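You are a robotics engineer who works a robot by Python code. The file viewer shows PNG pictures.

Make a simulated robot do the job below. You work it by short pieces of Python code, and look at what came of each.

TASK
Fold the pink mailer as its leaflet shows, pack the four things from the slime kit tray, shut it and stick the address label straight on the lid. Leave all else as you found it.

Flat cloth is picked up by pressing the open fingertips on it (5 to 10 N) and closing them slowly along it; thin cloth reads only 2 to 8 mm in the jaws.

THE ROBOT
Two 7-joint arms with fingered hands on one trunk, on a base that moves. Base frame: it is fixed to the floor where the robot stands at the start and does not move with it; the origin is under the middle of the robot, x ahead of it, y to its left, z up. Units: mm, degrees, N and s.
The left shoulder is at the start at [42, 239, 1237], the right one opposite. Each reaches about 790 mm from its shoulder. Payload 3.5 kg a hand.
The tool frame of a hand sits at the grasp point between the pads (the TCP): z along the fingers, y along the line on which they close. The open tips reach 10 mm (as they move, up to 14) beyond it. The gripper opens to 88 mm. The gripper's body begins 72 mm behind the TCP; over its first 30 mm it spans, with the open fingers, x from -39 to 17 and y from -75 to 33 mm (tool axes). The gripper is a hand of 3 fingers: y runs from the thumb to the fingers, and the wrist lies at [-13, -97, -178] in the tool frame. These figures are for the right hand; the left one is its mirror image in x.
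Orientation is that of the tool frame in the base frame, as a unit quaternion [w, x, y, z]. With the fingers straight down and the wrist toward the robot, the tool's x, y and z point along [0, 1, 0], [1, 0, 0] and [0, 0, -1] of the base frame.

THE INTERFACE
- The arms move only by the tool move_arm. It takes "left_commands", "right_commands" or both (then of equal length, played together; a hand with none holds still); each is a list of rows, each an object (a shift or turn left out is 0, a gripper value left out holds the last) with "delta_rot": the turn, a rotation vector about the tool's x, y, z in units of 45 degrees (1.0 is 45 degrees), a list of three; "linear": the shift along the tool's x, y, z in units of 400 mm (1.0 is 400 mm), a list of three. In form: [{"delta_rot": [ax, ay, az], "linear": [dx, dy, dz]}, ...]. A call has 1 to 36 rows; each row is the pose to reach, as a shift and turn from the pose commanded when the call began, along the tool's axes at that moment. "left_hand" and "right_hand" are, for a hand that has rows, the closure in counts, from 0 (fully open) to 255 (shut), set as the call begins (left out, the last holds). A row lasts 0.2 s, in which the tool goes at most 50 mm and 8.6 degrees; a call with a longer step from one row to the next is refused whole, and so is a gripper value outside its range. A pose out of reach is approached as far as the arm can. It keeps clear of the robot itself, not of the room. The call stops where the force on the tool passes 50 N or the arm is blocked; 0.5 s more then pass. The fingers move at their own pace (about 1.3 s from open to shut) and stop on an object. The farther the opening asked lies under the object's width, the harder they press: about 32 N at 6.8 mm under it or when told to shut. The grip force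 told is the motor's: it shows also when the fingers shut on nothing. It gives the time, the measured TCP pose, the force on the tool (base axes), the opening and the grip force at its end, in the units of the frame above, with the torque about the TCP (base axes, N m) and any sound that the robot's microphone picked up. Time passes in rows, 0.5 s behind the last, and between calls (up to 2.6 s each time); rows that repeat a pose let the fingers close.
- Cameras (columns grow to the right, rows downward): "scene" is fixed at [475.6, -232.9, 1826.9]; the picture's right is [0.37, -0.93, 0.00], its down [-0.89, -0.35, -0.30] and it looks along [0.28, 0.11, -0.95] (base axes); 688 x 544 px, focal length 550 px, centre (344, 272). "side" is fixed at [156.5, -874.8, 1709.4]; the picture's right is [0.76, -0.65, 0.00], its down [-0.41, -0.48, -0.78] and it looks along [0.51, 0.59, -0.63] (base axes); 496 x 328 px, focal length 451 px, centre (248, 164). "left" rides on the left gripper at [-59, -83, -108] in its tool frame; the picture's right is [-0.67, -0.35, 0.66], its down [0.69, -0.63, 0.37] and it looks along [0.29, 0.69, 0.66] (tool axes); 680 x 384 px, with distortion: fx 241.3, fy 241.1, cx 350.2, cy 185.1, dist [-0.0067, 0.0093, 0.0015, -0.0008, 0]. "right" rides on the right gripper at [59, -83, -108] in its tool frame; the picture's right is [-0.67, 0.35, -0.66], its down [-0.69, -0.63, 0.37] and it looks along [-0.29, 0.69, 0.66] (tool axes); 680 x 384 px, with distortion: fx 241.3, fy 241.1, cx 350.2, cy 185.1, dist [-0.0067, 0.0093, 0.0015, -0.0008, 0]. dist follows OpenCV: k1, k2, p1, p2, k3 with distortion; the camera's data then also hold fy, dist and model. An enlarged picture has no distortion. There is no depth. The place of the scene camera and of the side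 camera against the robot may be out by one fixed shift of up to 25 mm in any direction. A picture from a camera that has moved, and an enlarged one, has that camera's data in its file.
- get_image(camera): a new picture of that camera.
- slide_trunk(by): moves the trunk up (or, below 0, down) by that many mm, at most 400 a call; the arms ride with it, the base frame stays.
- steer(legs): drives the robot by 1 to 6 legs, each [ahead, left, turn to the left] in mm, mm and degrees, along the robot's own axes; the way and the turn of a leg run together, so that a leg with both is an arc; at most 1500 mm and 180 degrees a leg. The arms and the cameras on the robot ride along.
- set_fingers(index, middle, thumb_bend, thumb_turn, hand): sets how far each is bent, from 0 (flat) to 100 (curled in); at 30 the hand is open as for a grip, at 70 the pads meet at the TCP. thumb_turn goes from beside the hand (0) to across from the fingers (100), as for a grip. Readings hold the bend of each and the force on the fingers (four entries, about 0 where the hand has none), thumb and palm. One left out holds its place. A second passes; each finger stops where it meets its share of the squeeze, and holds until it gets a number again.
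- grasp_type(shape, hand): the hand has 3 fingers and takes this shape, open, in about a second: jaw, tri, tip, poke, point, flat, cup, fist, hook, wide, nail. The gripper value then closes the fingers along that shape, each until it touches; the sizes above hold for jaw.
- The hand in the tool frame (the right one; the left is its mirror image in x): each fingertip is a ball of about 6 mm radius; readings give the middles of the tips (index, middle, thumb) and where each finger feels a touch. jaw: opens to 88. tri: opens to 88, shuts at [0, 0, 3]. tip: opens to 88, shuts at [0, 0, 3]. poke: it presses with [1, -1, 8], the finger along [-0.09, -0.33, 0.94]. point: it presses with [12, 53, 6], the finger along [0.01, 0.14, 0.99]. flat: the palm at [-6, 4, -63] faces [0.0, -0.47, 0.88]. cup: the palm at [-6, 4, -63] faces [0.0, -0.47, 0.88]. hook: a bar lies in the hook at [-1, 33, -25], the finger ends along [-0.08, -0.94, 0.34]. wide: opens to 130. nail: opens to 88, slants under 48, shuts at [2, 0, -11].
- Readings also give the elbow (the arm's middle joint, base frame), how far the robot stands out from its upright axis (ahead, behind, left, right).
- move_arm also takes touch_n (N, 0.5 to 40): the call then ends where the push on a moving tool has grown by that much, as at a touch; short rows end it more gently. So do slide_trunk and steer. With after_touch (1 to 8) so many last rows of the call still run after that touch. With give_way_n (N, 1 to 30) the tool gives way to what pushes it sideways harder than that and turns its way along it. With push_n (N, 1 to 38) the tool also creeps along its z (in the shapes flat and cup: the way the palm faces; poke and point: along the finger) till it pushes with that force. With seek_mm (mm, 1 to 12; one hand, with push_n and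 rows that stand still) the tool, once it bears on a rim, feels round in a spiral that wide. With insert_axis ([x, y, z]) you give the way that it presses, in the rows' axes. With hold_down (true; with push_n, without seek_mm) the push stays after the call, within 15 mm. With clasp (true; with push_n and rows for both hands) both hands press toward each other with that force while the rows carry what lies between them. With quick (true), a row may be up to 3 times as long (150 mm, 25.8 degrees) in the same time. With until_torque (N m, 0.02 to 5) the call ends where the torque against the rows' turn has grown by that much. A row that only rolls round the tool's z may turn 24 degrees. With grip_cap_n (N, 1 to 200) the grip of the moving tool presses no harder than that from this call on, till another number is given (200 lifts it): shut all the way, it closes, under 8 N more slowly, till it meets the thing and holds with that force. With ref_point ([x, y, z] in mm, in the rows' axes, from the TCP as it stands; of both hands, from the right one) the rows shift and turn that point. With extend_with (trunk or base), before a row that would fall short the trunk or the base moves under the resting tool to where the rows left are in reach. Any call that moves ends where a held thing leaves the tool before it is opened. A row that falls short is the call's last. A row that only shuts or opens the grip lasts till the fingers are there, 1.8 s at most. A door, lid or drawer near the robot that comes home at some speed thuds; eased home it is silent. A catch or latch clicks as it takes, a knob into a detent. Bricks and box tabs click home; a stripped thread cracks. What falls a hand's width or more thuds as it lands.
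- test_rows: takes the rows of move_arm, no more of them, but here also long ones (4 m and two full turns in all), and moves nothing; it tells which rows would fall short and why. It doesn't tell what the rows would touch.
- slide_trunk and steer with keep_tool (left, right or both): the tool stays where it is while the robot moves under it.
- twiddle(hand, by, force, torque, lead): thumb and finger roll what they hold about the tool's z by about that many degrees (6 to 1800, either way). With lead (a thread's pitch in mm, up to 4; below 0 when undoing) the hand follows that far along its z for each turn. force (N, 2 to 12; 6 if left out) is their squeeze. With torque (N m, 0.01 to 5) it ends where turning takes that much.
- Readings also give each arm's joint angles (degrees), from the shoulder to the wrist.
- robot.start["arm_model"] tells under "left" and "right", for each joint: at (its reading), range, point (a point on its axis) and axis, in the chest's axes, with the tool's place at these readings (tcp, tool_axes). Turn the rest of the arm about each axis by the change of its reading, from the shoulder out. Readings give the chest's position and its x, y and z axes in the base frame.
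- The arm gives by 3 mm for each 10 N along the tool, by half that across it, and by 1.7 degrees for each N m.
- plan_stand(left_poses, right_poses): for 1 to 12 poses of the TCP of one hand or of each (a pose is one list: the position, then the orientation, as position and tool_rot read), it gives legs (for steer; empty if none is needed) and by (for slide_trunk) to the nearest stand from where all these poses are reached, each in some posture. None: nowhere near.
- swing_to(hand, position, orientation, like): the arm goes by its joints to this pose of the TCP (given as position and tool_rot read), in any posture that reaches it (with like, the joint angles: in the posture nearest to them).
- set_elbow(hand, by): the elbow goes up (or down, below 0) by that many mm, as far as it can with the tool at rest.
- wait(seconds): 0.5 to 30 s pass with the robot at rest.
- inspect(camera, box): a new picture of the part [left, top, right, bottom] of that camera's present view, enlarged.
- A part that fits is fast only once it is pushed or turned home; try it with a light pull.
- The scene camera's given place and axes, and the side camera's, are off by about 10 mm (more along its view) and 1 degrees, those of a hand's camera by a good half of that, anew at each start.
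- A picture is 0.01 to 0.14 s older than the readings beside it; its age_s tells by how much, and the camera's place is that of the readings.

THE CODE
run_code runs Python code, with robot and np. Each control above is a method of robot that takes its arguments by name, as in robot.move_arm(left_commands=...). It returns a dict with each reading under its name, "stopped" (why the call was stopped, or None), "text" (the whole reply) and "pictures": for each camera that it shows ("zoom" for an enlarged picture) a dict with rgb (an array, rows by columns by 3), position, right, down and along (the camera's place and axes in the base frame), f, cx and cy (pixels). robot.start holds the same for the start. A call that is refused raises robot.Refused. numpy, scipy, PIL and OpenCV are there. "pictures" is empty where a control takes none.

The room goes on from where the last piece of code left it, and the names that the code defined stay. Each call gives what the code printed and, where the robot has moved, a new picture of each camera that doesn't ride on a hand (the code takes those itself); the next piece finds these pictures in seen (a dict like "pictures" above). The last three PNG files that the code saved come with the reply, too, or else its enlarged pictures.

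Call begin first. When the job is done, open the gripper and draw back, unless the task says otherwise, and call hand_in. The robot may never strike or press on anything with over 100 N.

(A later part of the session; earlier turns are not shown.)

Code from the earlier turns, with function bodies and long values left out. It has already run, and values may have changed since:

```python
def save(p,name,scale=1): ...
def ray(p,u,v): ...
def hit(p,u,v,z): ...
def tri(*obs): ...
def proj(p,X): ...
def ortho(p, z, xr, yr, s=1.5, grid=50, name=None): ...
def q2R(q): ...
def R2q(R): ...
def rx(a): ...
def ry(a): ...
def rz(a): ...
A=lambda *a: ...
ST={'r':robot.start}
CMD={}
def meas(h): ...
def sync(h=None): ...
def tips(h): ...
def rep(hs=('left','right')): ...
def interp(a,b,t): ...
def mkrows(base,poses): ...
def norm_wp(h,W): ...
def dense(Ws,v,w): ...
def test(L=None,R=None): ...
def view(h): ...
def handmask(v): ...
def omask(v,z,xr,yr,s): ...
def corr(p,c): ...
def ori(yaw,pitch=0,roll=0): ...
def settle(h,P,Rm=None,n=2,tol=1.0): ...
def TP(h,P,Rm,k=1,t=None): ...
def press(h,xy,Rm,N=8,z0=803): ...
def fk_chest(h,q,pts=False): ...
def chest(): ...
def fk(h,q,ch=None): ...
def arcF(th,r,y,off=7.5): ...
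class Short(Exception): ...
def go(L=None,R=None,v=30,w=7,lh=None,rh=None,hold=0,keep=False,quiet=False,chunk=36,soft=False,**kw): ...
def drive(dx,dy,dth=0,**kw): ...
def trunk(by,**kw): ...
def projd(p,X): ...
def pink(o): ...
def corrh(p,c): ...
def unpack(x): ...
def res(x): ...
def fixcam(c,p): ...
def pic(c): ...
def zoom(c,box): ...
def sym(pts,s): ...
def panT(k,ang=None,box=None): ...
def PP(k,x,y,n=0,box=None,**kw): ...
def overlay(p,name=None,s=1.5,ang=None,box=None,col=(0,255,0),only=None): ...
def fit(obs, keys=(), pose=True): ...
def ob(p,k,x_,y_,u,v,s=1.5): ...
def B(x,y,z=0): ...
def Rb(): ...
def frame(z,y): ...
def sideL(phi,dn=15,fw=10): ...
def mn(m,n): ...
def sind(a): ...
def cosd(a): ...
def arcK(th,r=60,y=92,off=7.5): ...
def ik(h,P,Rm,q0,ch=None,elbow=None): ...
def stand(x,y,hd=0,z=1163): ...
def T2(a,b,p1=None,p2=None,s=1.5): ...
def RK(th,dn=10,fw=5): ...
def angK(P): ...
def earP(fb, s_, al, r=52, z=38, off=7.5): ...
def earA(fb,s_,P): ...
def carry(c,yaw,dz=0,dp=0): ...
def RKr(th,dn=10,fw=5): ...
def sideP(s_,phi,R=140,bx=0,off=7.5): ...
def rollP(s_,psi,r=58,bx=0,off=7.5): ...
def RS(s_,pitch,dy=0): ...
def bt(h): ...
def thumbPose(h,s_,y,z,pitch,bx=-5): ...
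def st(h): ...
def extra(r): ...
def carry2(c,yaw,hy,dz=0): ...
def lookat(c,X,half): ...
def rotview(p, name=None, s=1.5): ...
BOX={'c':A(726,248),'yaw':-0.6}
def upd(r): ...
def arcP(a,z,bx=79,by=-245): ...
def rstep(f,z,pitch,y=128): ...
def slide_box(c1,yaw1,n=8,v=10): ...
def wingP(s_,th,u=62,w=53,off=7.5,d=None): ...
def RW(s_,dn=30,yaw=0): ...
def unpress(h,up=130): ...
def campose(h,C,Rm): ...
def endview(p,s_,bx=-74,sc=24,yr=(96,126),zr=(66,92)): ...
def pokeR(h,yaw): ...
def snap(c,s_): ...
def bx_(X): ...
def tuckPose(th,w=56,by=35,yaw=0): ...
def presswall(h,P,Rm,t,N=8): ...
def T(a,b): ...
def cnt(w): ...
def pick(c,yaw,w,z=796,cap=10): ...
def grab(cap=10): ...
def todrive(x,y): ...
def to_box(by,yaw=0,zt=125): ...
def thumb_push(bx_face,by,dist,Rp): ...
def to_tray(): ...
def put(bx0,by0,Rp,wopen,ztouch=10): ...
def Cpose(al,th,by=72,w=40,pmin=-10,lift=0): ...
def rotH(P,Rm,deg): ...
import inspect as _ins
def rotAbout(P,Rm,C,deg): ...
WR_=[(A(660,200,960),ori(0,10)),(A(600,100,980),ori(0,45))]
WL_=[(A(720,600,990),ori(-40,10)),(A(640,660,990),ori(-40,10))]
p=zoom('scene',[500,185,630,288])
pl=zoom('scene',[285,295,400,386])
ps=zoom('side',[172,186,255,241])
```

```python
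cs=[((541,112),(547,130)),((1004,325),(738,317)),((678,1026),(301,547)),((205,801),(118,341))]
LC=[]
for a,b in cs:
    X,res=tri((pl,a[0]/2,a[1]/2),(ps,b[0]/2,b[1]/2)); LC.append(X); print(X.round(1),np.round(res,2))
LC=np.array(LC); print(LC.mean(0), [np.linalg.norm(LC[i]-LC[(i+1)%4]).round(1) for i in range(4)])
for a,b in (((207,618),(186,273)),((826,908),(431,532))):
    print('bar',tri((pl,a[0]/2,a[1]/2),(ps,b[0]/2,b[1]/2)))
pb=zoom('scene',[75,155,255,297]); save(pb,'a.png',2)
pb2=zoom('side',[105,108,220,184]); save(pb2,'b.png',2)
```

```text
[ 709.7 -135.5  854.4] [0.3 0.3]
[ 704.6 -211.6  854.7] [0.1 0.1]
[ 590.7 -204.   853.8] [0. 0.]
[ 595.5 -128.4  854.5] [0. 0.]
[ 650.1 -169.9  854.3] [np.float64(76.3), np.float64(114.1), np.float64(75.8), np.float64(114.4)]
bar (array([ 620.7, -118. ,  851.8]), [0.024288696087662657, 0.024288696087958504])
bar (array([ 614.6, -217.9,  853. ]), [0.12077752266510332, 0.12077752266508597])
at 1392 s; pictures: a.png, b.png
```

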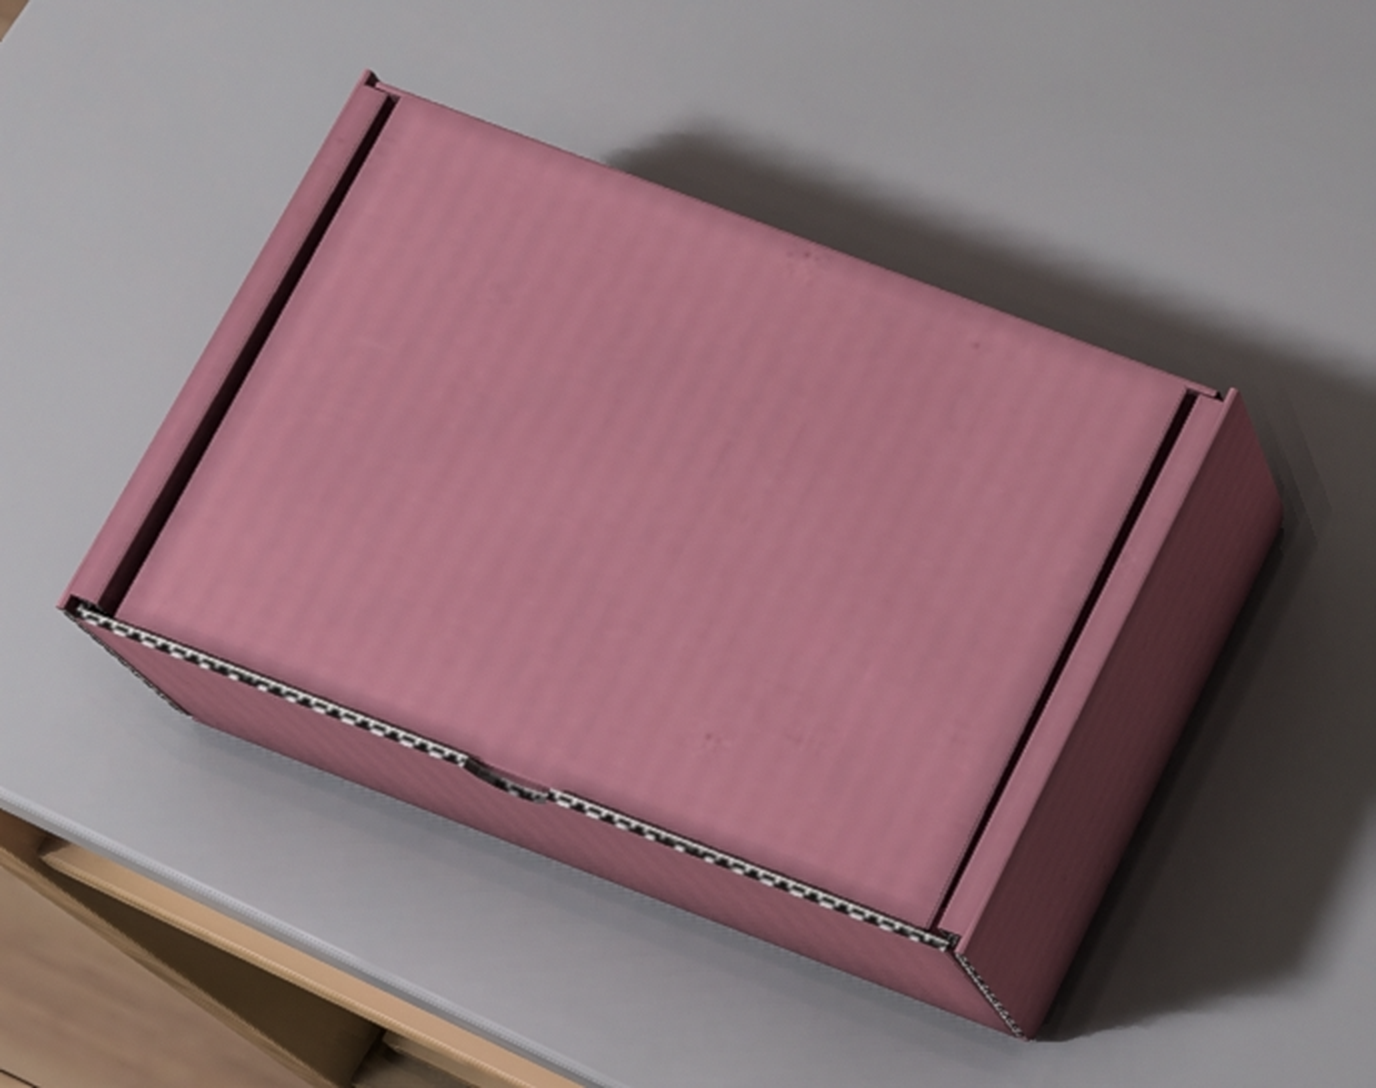

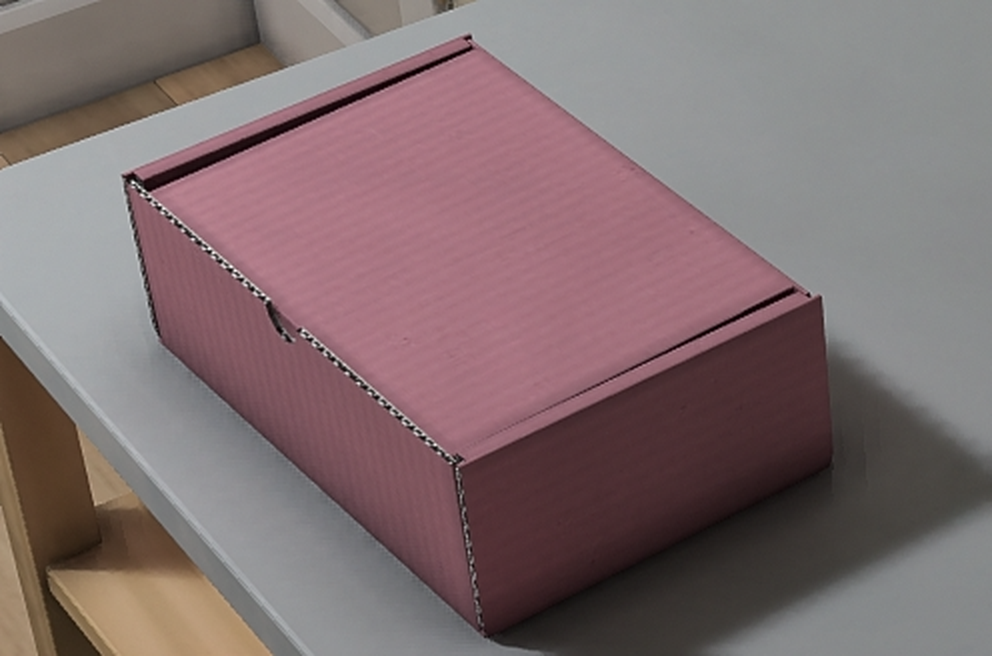

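```python
cs=[((366,70),(467,35)),((1236,390),(821,297)),((963,951),(462,466)),((58,606),(123,177))]
BC=[]
for a,b in cs:
    X,res=tri((pb,a[0]/2,a[1]/2),(pb2,b[0]/2,b[1]/2)); BC.append(X); print(X.round(1),np.round(res,2))
BC=np.array(BC); print(BC.mean(0), [np.linalg.norm(BC[i]-BC[(i+1)%4]).round(1) for i in range(4)])
dy=(BC[0]-BC[1]+BC[3]-BC[2]); dx=(BC[0]-BC[3]+BC[1]-BC[2])
print('yaw',np.degrees(np.arctan2(-dy[0],dy[1])),np.degrees(np.arctan2(dx[1],dx[0])))
print('bottom',tri((pb,1030/2,1040/2),(pb2,486/2,636/2)))
print('marks',tri((pb,976/2,344/2),(pb2,691/2,231/2)),tri((pb,808/2,255/2),(pb2,632/2,168/2)),tri((pb,710/2,737/2),(pb2,407/2,340/2)))
BOX['c']=BC.mean(0)[:2]; BOX['yaw']=np.degrees(np.arctan2(-dy[0],dy[1]))
todrive(20,60)
Rl=ori(-3.7,90)
r=test(R=[(A(500,-165,900),ori(-3.7,60)),(A(540,-163,854),Rl),(A(603,-167,854),Rl)]); print(r['text'][:500])
```

```text
[819.1 338.4 857.8] [0.3 0.3]
[821.4  99.4 857.8] [0.2 0.2]
[665.6  97.6 859. ] [0.3 0.3]
[663.7 337.6 856.9] [0. 0.]
[742.4 218.3 857.9] [np.float64(239.0), np.float64(155.8), np.float64(240.0), np.float64(155.5)]
yaw 0.5039167744808812 0.4919245700852701
bottom (array([665.9,  98.4, 779.9]), [0.03498995001217853, 0.03498995001242437])
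marks (array([807.8, 163.3, 859.6]), [0.05190247676951638, 0.051902476769414244]) (array([813.9, 211.8, 860.5]), [0.02120517414510856, 0.021205174145176267]) (array([692.4, 178.5, 855. ]), [0.21915423252479124, 0.2191542325247524])
[15.6, 69.6, -1.4] None [469.0, 257.0, 606.0, 436.0]
right hand would fall short: row 2 (row 2: the arm would meet the robot's body; short by 43.0 mm and 21.0 degrees; another posture of the arm reaches the last pose; with extend_with the robot looks for a place from which the rows are in reach)
right fingertips at the last pose, as now bent (base frame): [[606.0, -161.0, 883.0], [605.0, -176.0, 883.0], [605.0, -166.0, 824.0]]
right hand would fall short: row 2 (row 2: the arm would meet the robot's body; short by 43.0 mm and 21.0 degrees; another posture of the arm reaches the last pose; with extend_with the robot looks for a place from which the rows are in reach)
right fingertips at the last pose, as now bent (base frame): [[606.0, -161.0, 883.0], [605.0, -176.0, 883.0], [605.0, -166.0, 824.0]]
at 1394 s; pictures: scene, side
```

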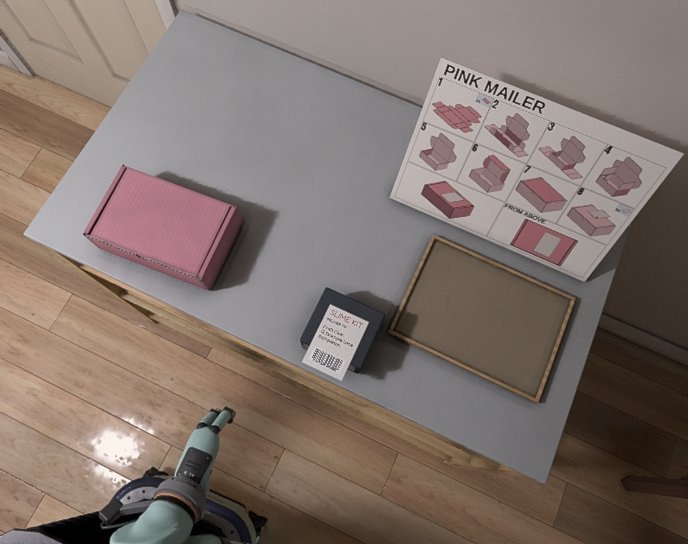

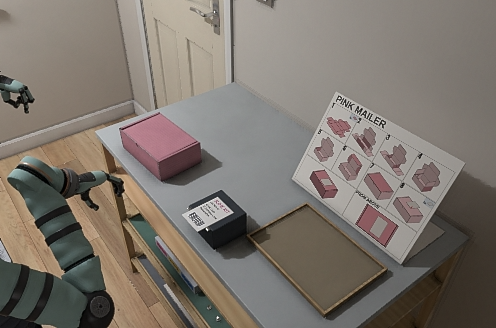

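```python
r=ST['r']; print(r['right_joint angles'],r['right_elbow'],r['right_position'],r['chest position'])
print([ (j['range']) for j in robot.start['arm_model']['right']['joints']] if 'joints' in robot.start['arm_model']['right'] else robot.start['arm_model']['right'])
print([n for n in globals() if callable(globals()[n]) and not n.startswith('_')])
```

```text
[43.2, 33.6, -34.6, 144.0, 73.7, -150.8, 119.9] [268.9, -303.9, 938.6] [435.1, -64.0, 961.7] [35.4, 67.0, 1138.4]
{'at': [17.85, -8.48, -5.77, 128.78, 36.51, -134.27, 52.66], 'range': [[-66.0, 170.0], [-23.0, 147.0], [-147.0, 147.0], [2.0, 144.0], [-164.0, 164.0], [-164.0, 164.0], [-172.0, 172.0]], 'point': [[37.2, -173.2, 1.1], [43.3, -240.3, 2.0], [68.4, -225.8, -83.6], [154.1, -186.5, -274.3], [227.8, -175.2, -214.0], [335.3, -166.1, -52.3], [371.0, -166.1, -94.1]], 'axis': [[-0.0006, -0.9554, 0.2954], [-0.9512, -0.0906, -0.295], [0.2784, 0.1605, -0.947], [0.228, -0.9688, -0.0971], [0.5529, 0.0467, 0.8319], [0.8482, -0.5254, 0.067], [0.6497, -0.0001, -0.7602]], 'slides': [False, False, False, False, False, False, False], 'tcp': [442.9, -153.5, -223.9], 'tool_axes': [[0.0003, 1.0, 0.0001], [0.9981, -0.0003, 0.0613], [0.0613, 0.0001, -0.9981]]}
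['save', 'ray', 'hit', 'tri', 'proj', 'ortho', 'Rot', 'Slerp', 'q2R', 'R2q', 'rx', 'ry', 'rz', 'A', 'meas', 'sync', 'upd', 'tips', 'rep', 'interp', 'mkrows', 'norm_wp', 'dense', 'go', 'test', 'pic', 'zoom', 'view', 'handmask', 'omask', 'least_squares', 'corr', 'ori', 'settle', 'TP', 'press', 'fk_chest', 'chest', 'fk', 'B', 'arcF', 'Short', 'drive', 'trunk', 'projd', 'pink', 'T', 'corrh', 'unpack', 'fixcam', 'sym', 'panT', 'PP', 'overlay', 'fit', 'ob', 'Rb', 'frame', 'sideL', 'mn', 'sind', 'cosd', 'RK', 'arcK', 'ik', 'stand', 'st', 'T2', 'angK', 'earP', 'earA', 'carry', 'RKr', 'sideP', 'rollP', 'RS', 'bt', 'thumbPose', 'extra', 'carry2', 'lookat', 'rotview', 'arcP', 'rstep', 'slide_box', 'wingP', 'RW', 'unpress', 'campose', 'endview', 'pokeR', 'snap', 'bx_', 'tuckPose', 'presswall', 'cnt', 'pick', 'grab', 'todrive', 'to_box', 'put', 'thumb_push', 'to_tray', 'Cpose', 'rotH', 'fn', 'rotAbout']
at 1394 s; pictures: none, as the robot has not moved
```

```python
Rl=ori(-3.7,90)
for W in ([(A(520,-200,930),ori(-3.7,40)),(A(560,-200,880),ori(-3.7,70)),(A(560,-165,854),Rl),(A(603,-167,854),Rl)],
          [(A(560,-300,930),ori(-3.7,40)),(A(560,-300,880),ori(-3.7,90)),(A(560,-165,854),Rl),(A(603,-167,854),Rl)],
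          [(A(580,-100,980),ori(-3.7,40)),(A(600,-165,960),ori(-3.7,90)),(A(560,-165,930),Rl),(A(560,-165,854),Rl),(A(603,-167,854),Rl)]):
    r=test(R=W)
```

```text
every row is in reach
right fingertips at the last pose, as now bent (base frame): [[606.0, -161.0, 883.0], [605.0, -176.0, 883.0], [605.0, -166.0, 824.0]]
every row is in reach
right fingertips at the last pose, as now bent (base frame): [[606.0, -161.0, 883.0], [605.0, -176.0, 883.0], [605.0, -166.0, 824.0]]
every row is in reach
right fingertips at the last pose, as now bent (base frame): [[606.0, -161.0, 883.0], [605.0, -176.0, 883.0], [605.0, -166.0, 824.0]]
at 1394 s; pictures: scene, side
```

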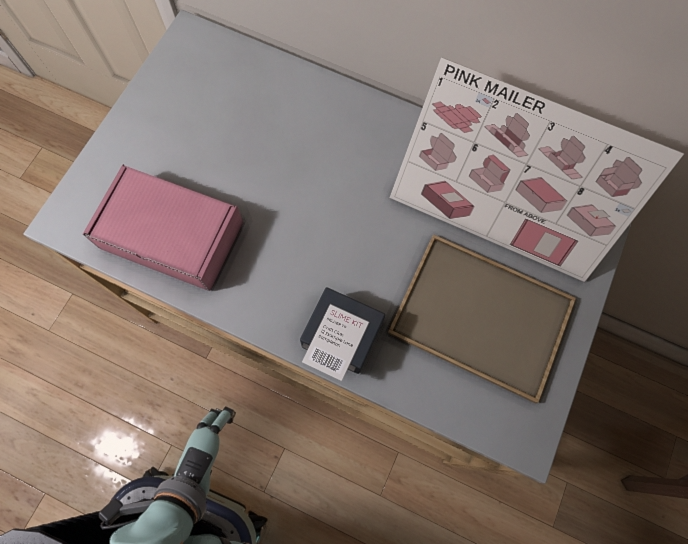

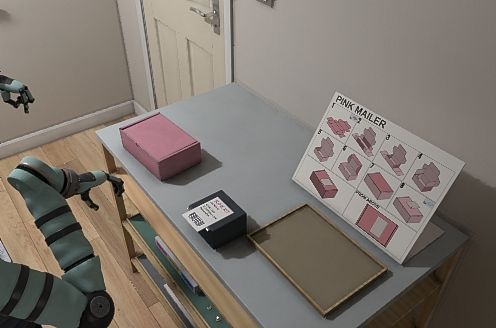

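```python
W=[(A(520,-200,930),ori(-3.7,40)),(A(555,-200,880),ori(-3.7,70)),(A(560,-164,854),Rl)]
r=test(R=W); assert 'every row' in r['text']
go(R=W,v=25,rh=cnt(30)); settle('right',A(560,-164,854),Rl)
r=ST['r']; print(r['right_joint angles'],r['right_elbow'],tips('right').round(1))
p3=pic('right'); save(p3,'c.png',2)
p2=zoom('side',[110,160,255,256]); save(p2,'b.png',2)
```

```text
every row is in reach
right fingertips at the last pose, as now bent (base frame): [[563.0, -158.0, 883.0], [562.0, -173.0, 883.0], [561.0, -163.0, 824.0]]
right p [ 560.2 -163.4  855.1] err [0.2 0.6 1.1] rerr 0.2 F [-0.6  0.1  0.4] w 28.5 ff [0.0, 0.0, 0.0, 0.0, 0.0, 0.0]
[18.9, 28.8, -38.2, 80.8, -97.2, -76.1, 162.5] [149.7, -297.9, 869.7] [[ 566.2 -159.3  875.1]
 [ 564.1 -172.6  875. ]
 [ 565.  -163.7  831.8]]
at 1400 s; pictures: scene, side, c.png, b.png
```

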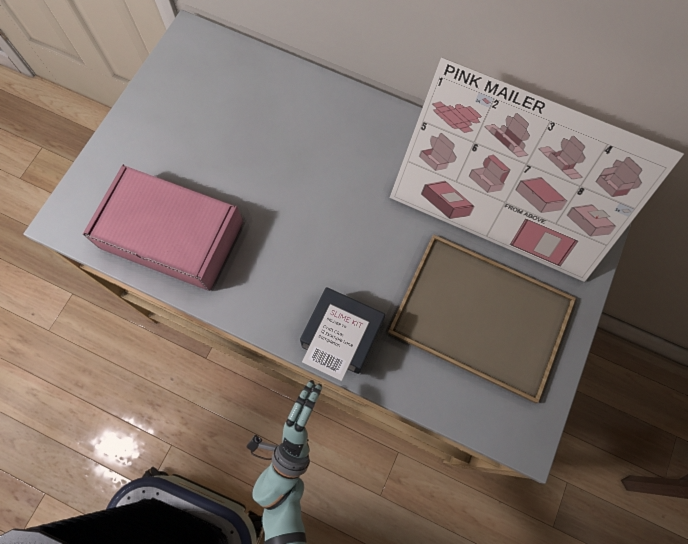

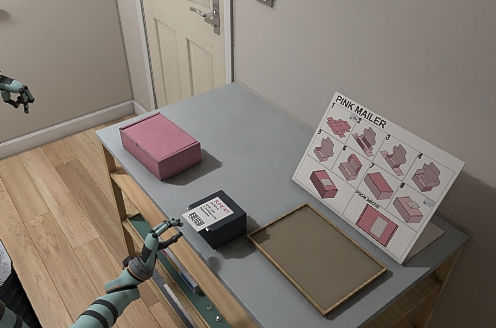

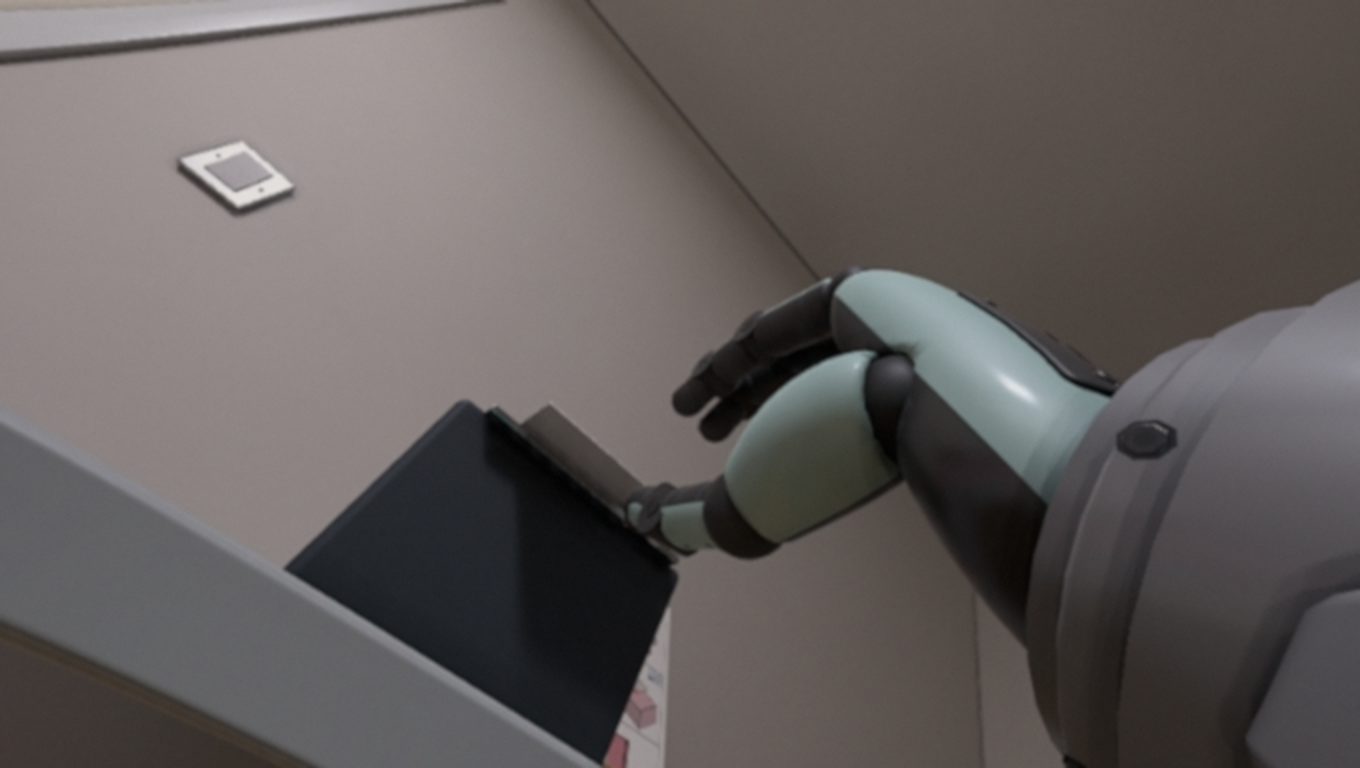

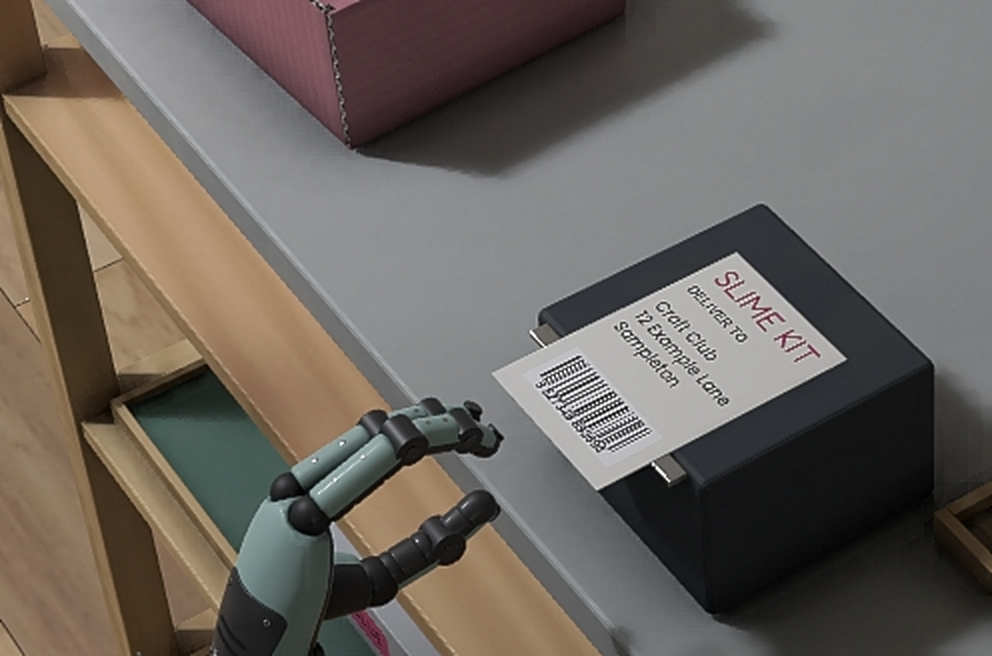

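```python
print('label corner in hand cam', projd(p3,LC[3])*2 if isinstance(projd(p3,LC[3]),np.ndarray) else projd(p3,LC[3]), 'seen (551,404)')
print(tri((p3,551/2,404/2),(pl,205/2,801/2)))
go(R=CMD['right'],rh=255,hold=6,keep=True,grip_cap_n=10)
print(ST['r']['right_fingertips'],ST['r']['right_bend'])
from PIL import Image, ImageDraw
def mark(p,pts,name,s=2,col=(0,255,0)):
    im=Image.fromarray(p['rgb']).resize((p['rgb'].shape[1]*s,p['rgb'].shape[0]*s),Image.LANCZOS); d=ImageDraw.Draw(im)
    for X in pts:
        u,v=np.ravel(projd(p,np.array(X,float)))[:2]; u=(u+.5)*s-.5; v=(v+.5)*s-.5
        d.ellipse([u-3,v-3,u+3,v+3],outline=col)
    im.save(name)
P,Rm=meas('right')
grid=[P+Rm@A(0,y,z) for y in (0,-10,-20,-30,-40) for z in (0,-10,-20,-30,-40,-50,-60,-70)]
p2=lookat('side',P+Rm@A(0,-10,-30),28); mark(p2,grid,'b.png')
p3=pic('right'); mark(p3,grid,'c.png')
p1=lookat('scene',P+Rm@A(0,0,10),45); mark(p1,tips('right'),'a.png')
```

```text
label corner in hand cam [[554.5 408.3]] seen (551,404)
(array([ 595.6, -127.5,  854.8]), [0.943914655480526, 0.9439146554805069])
right p [ 561.8 -163.9  854.2] err [1.8 0.1 0.2] rerr 0.4 F [-0.1 -0.2 -1.7] w 0.0 ff [0.1, 0.0, 0.0, 0.0, 0.0, 0.1]
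[[3.6, 3.7, 3.5], [-7.9, 1.0, 2.8], [-0.2, -3.5, 2.6]] [70.0, 72.0, 70.0, 100.0]
at 1402 s; pictures: scene, side, b.png, c.png, a.png
```

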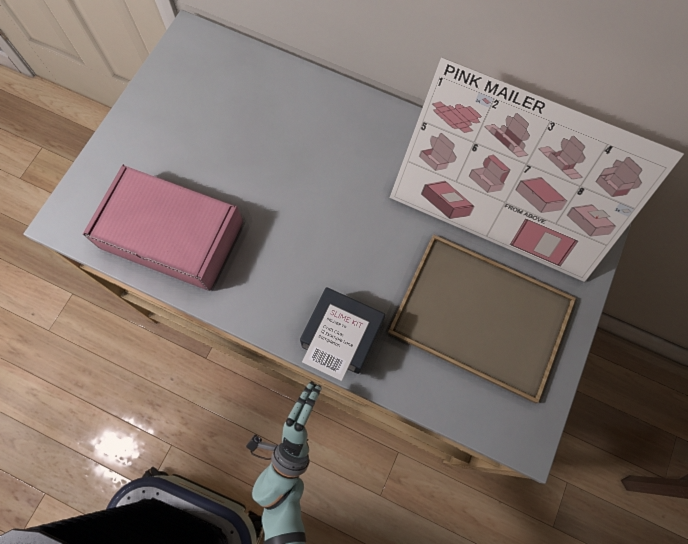

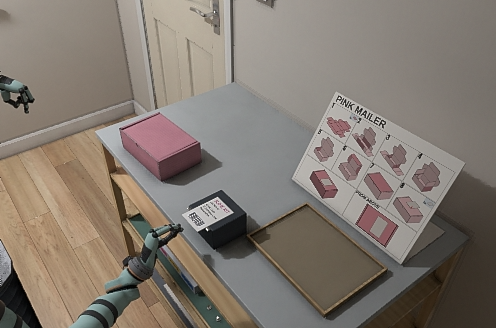

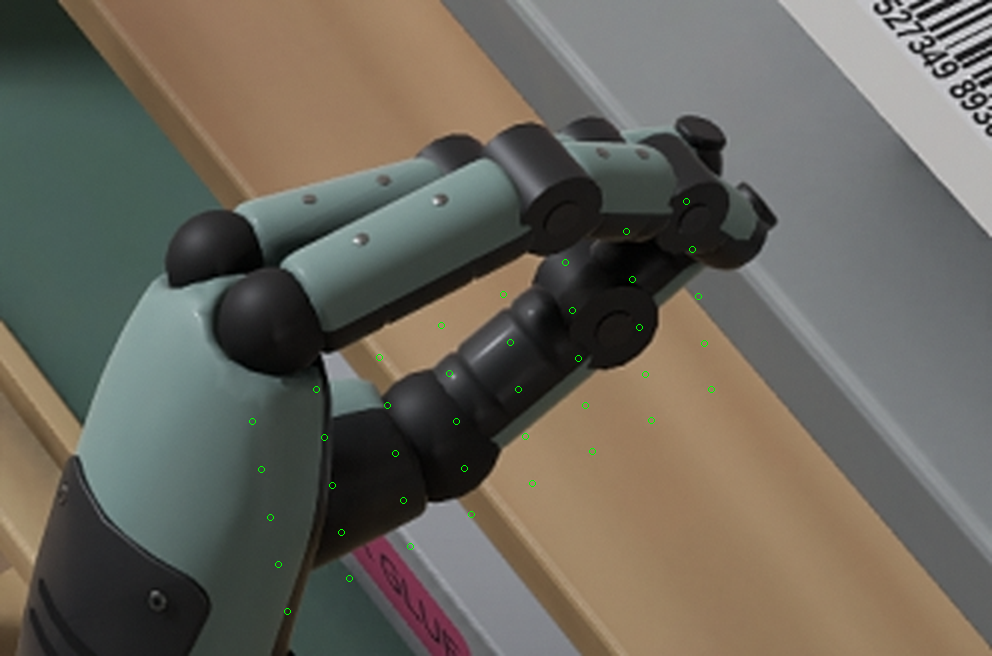

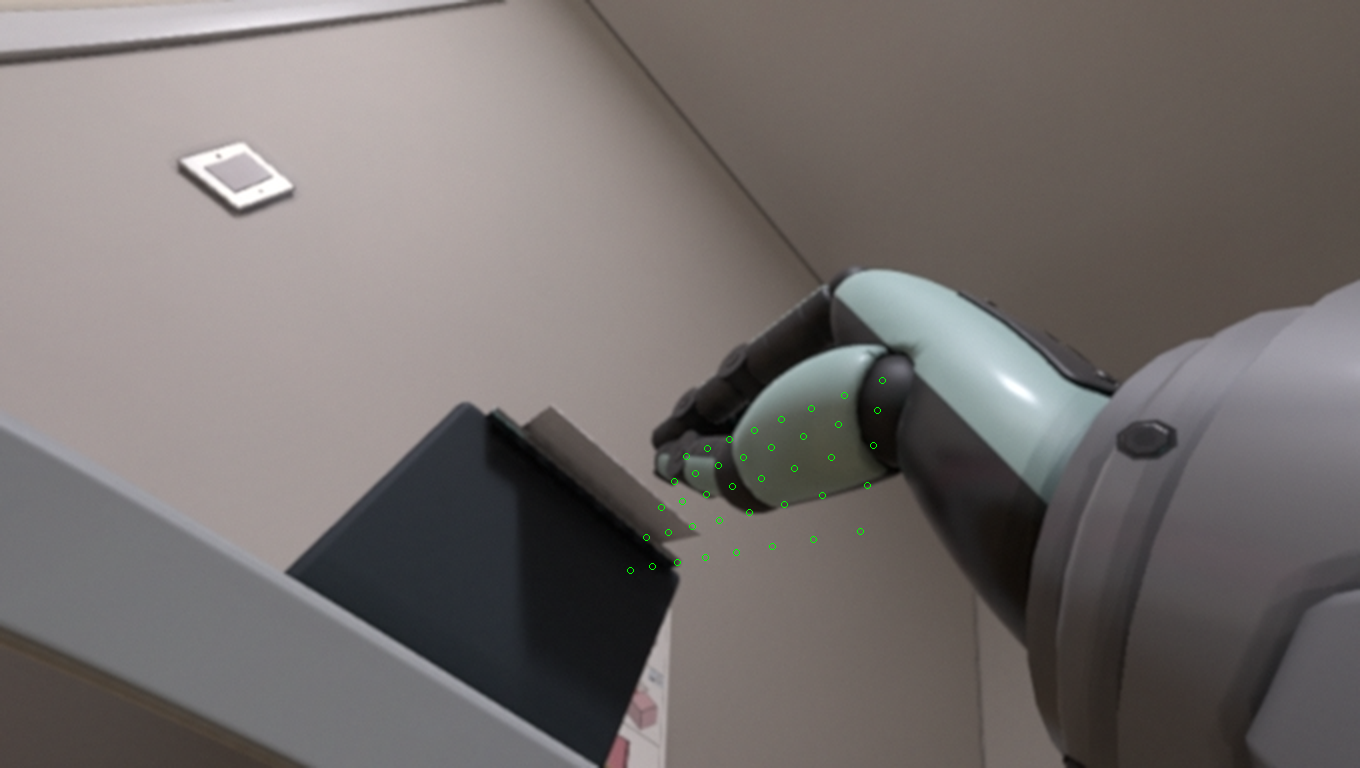

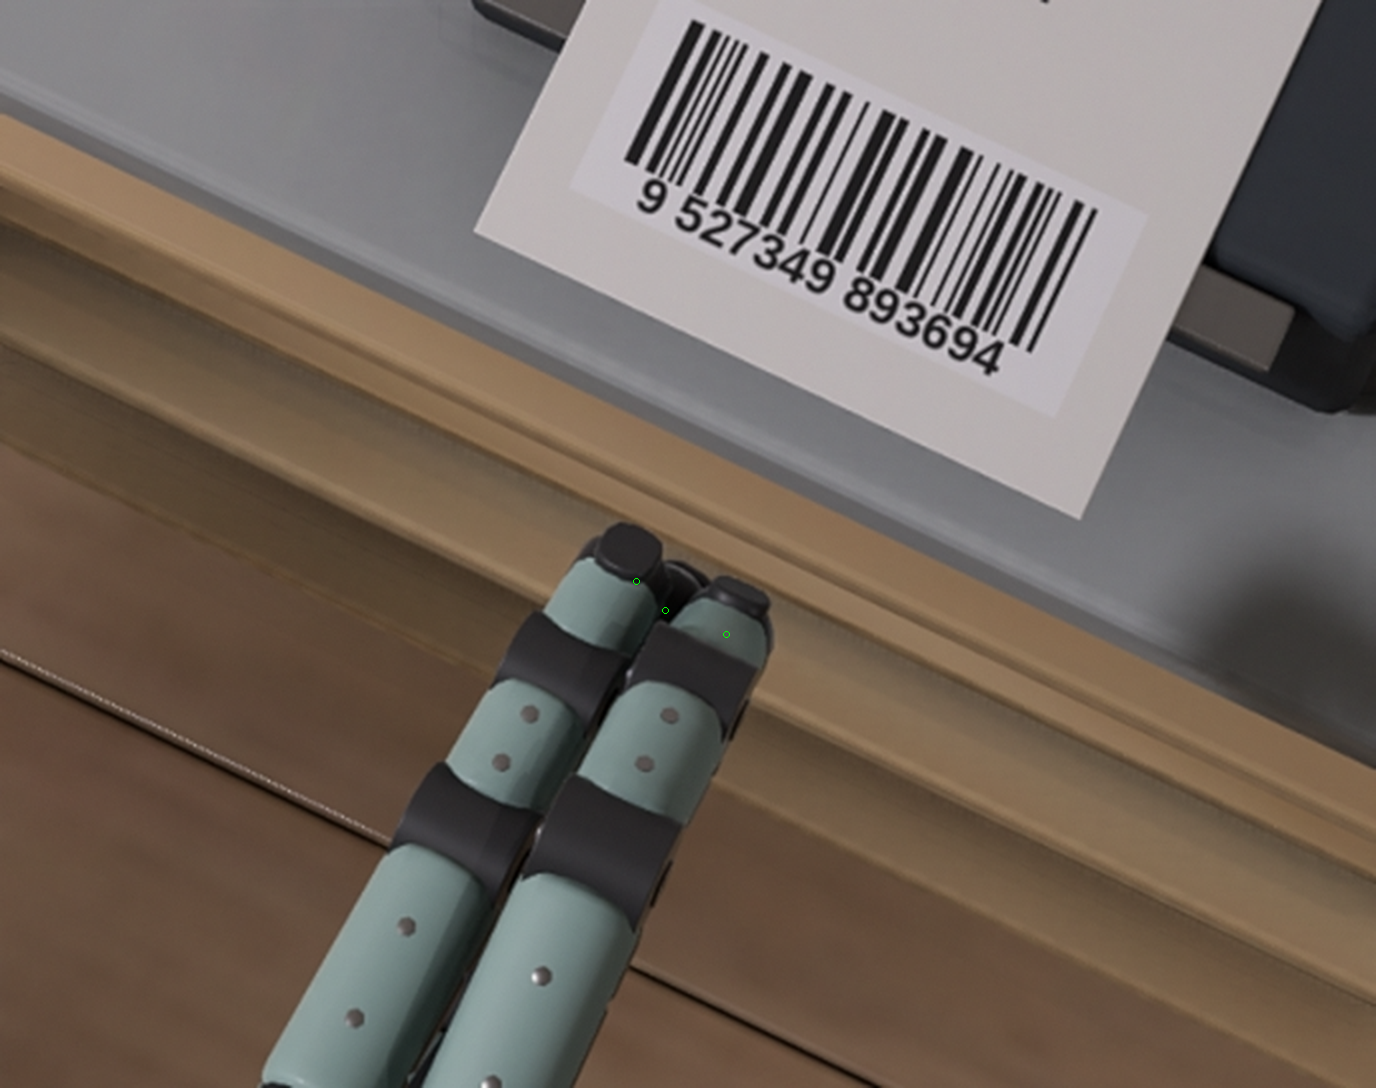

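```python
E=(LC[2]+LC[3])/2; ul=rz(-3.7)@A(1,0,0)
Pg=A(E[0],E[1],854.2)+ul*8
print(E,Pg)
go(R=(Pg-ul*30,Rl),rh=cnt(22),hold=3,quiet=True); settle('right',Pg-ul*30,Rl)
r=go(R=(Pg,Rl),v=3,touch_n=3,hold=2)
print(r['stopped'],tips('right').round(1))
settle('right',Pg,Rl,tol=0.7); rep(['right'])
p3=pic('right'); save(p3,'c.png',2)
p1=lookat('scene',Pg+A(20,0,0),45); save(p1,'a.png')
p2=lookat('side',Pg,35); save(p2,'b.png',2)
```

```text
[ 593.1 -166.2  854.1] [ 601.1 -166.7  854.2]
right p [ 601.1 -167.2  854.6] err [ 0.  -0.5  0.4] rerr 0.3 F [-0.2  0.2  0.5] w 21.7 ff [0.1, 0.1, 0.0, 0.0, 0.1, 0.0]
None [[ 603.5 -161.7  871.8]
 [ 603.5 -177.1  871.5]
 [ 602.6 -167.4  837.9]]
right p [ 601.1 -167.2  854.6] err [ 0.  -0.5  0.4] rerr 0.3 F [-0.2  0.2  0.5] w 21.7 ff [0.1, 0.1, 0.0, 0.0, 0.1, 0.0]
at 1407 s; pictures: scene, side, c.png, a.png, b.png
```

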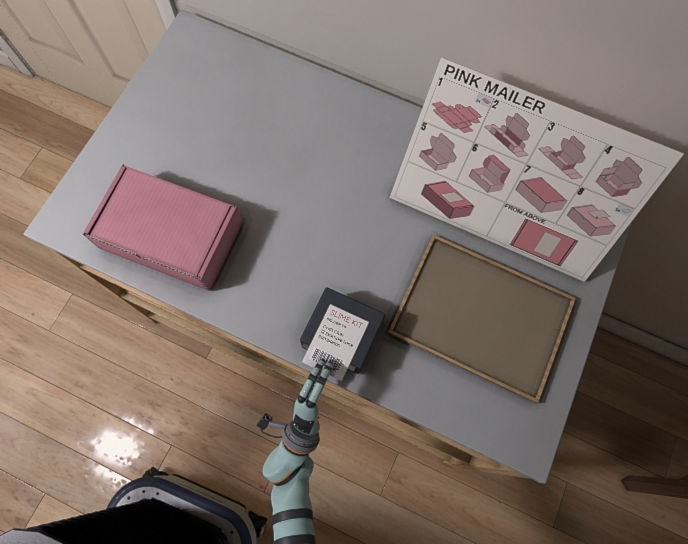

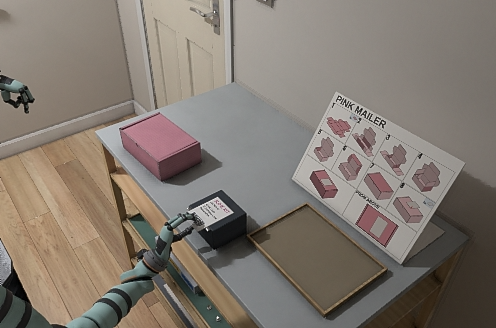

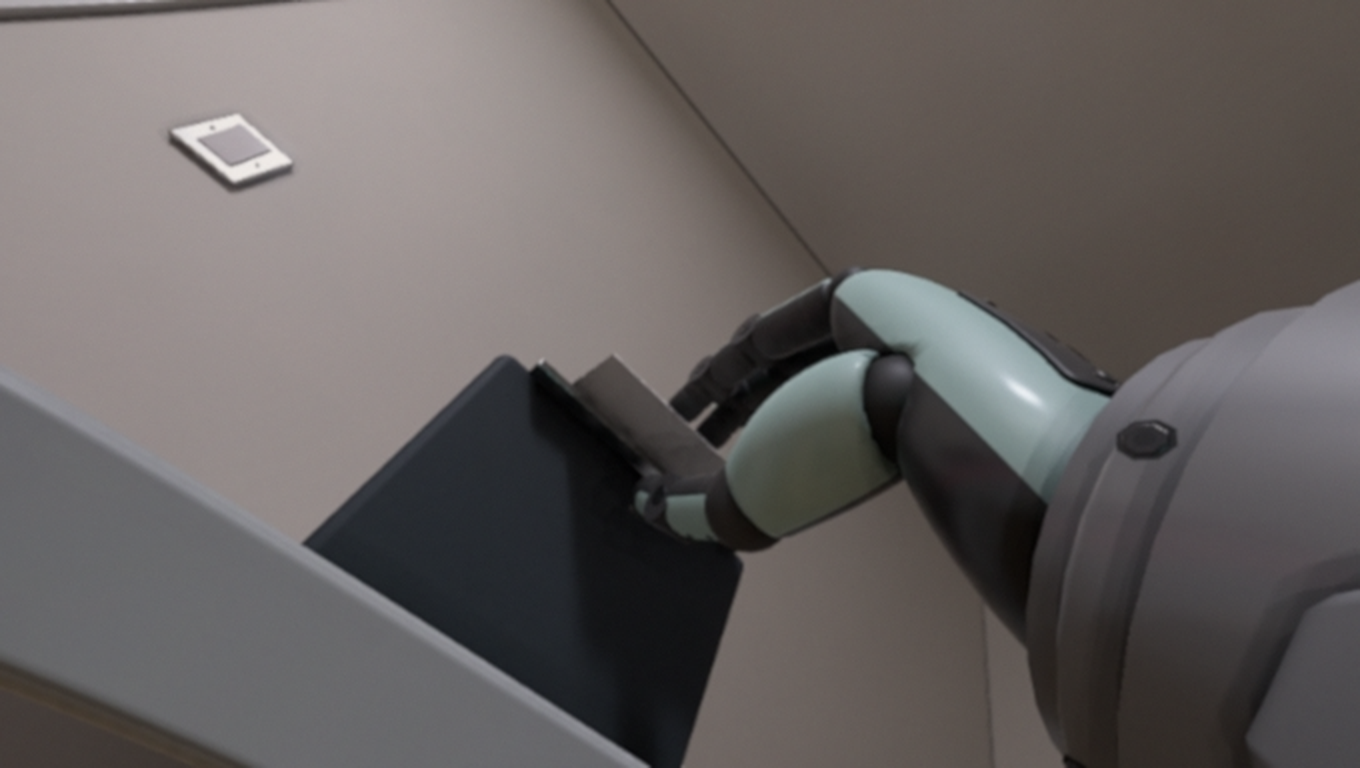

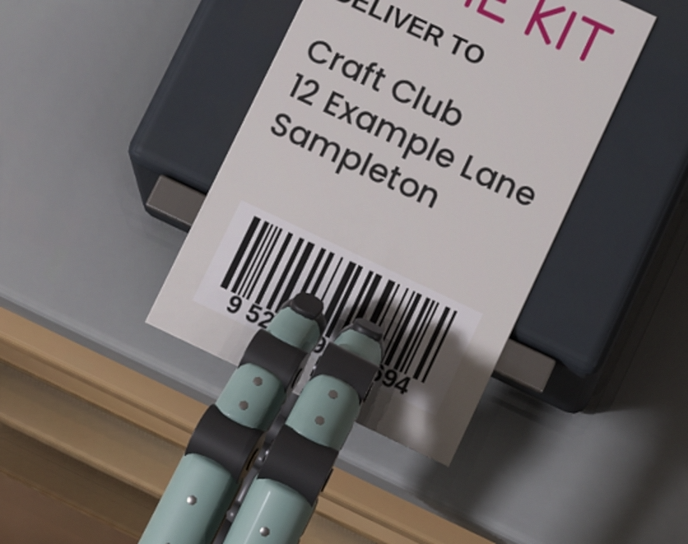

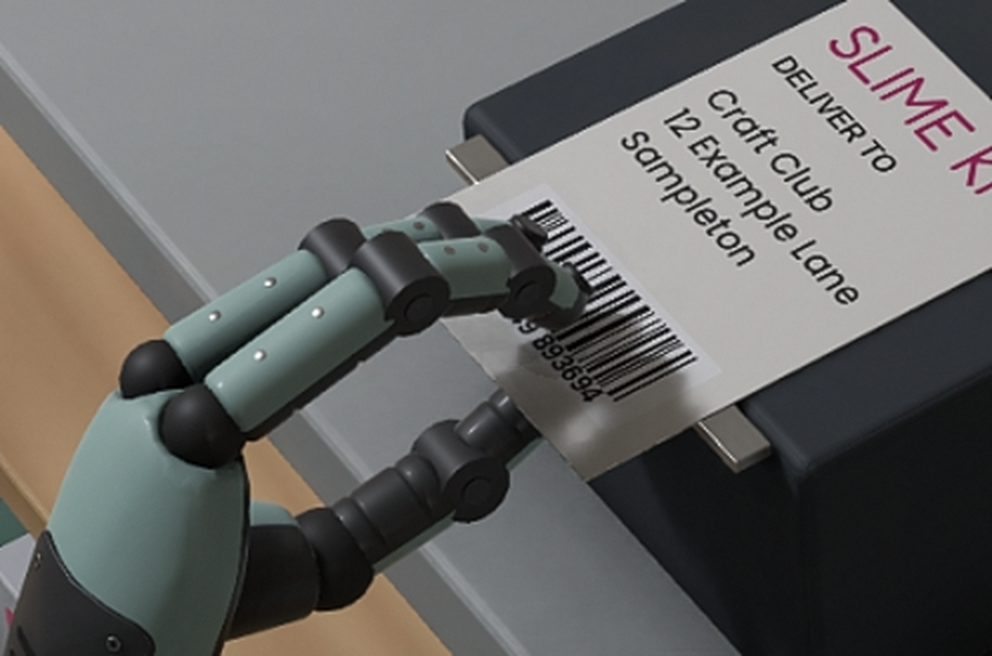

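```python
go(R=CMD['right'],rh=cnt(8),hold=3,keep=True,grip_cap_n=8)
go(R=CMD['right'],rh=255,hold=10,keep=True,grip_cap_n=8)
r=ST['r']; print(r['right_fingertips'],r['right_bend'],r['right_touch'],r['right_gripper_force'])
p1=zoom('scene',[285,295,400,386]); save(p1,'a.png')
p2=zoom('side',[165,186,255,246]); save(p2,'b.png',2)
p3=pic('right'); save(p3,'c.png',2)
```

```text
STOPPED: stopped in row 4 (right hand): the held thing left the tool; the commanded pose is now the measured one
right p [ 601.  -167.3  854.4] err [-0.1 -0.6  0.2] rerr 0.4 F [-0.8 -0.3  0.6] w 9.0 ff [0.0, 0.1, 0.0, 0.0, 0.1, 0.1]
Traceback (most recent call last):
  File "code195", line 1, in <module>
    go(R=CMD['right'],rh=cnt(8),hold=3,keep=True,grip_cap_n=8)
    ~~^^^^^^^^^^^^^^^^^^^^^^^^^^^^^^^^^^^^^^^^^^^^^^^^^^^^^^^^
  File "code27", line 27, in go
    if r['stopped'] and not soft and 'as much as was asked' not in r['stopped']: raise Short(r['stopped'])
                                                                                 ^^^^^^^^^^^^^^^^^^^^^^^^^
Short: stopped in row 4 (right hand): the held thing left the tool; the commanded pose is now the measured one
at 1409 s; pictures: scene, side
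```

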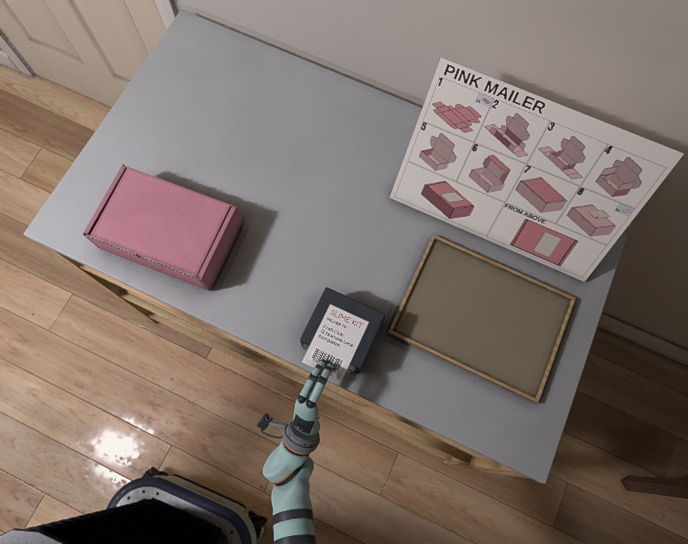

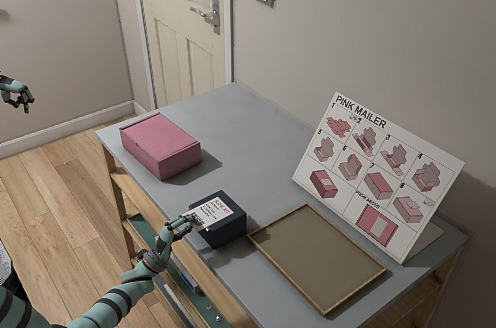

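```python
p1=zoom('scene',[285,295,400,386]); mark(p1,LC,'a.png',1)
print(ST['r']['right_fingertips'])
r=go(R=(Pg,Rl),rh=255,hold=10,keep=True,grip_cap_n=8,soft=True)
r=ST['r']; print(r['right_fingertips'],r['right_bend'],r['right_touch'],r['right_gripper_force'])
p1=zoom('scene',[285,295,400,386]); mark(p1,LC,'c.png',1)
p2=zoom('side',[165,186,255,246]); mark(p2,LC,'b.png',2)
```

```text
[[5.4, 9.4, 2.6], [-8.5, 10.5, 3.1], [0.0, -10.7, 1.9]]
right p [ 601.9 -165.8  854.3] err [0.8 0.9 0.1] rerr 0.2 F [ 0.8 -1.   2.9] w 0.0 ff [5.4, 3.1, 0.0, 0.1, 5.1, 0.0]
[[4.8, 5.1, 4.2], [-9.1, 5.8, 3.1], [-0.1, -3.0, 0.7]] [70.0, 70.0, 71.0, 100.0] [[5.0, 1.6, 3.7], [-9.5, 2.3, 3.7], [0.2, 0.8, 1.0]] 8.3
at 1412 s; pictures: scene, side, a.png, c.png, b.png
```

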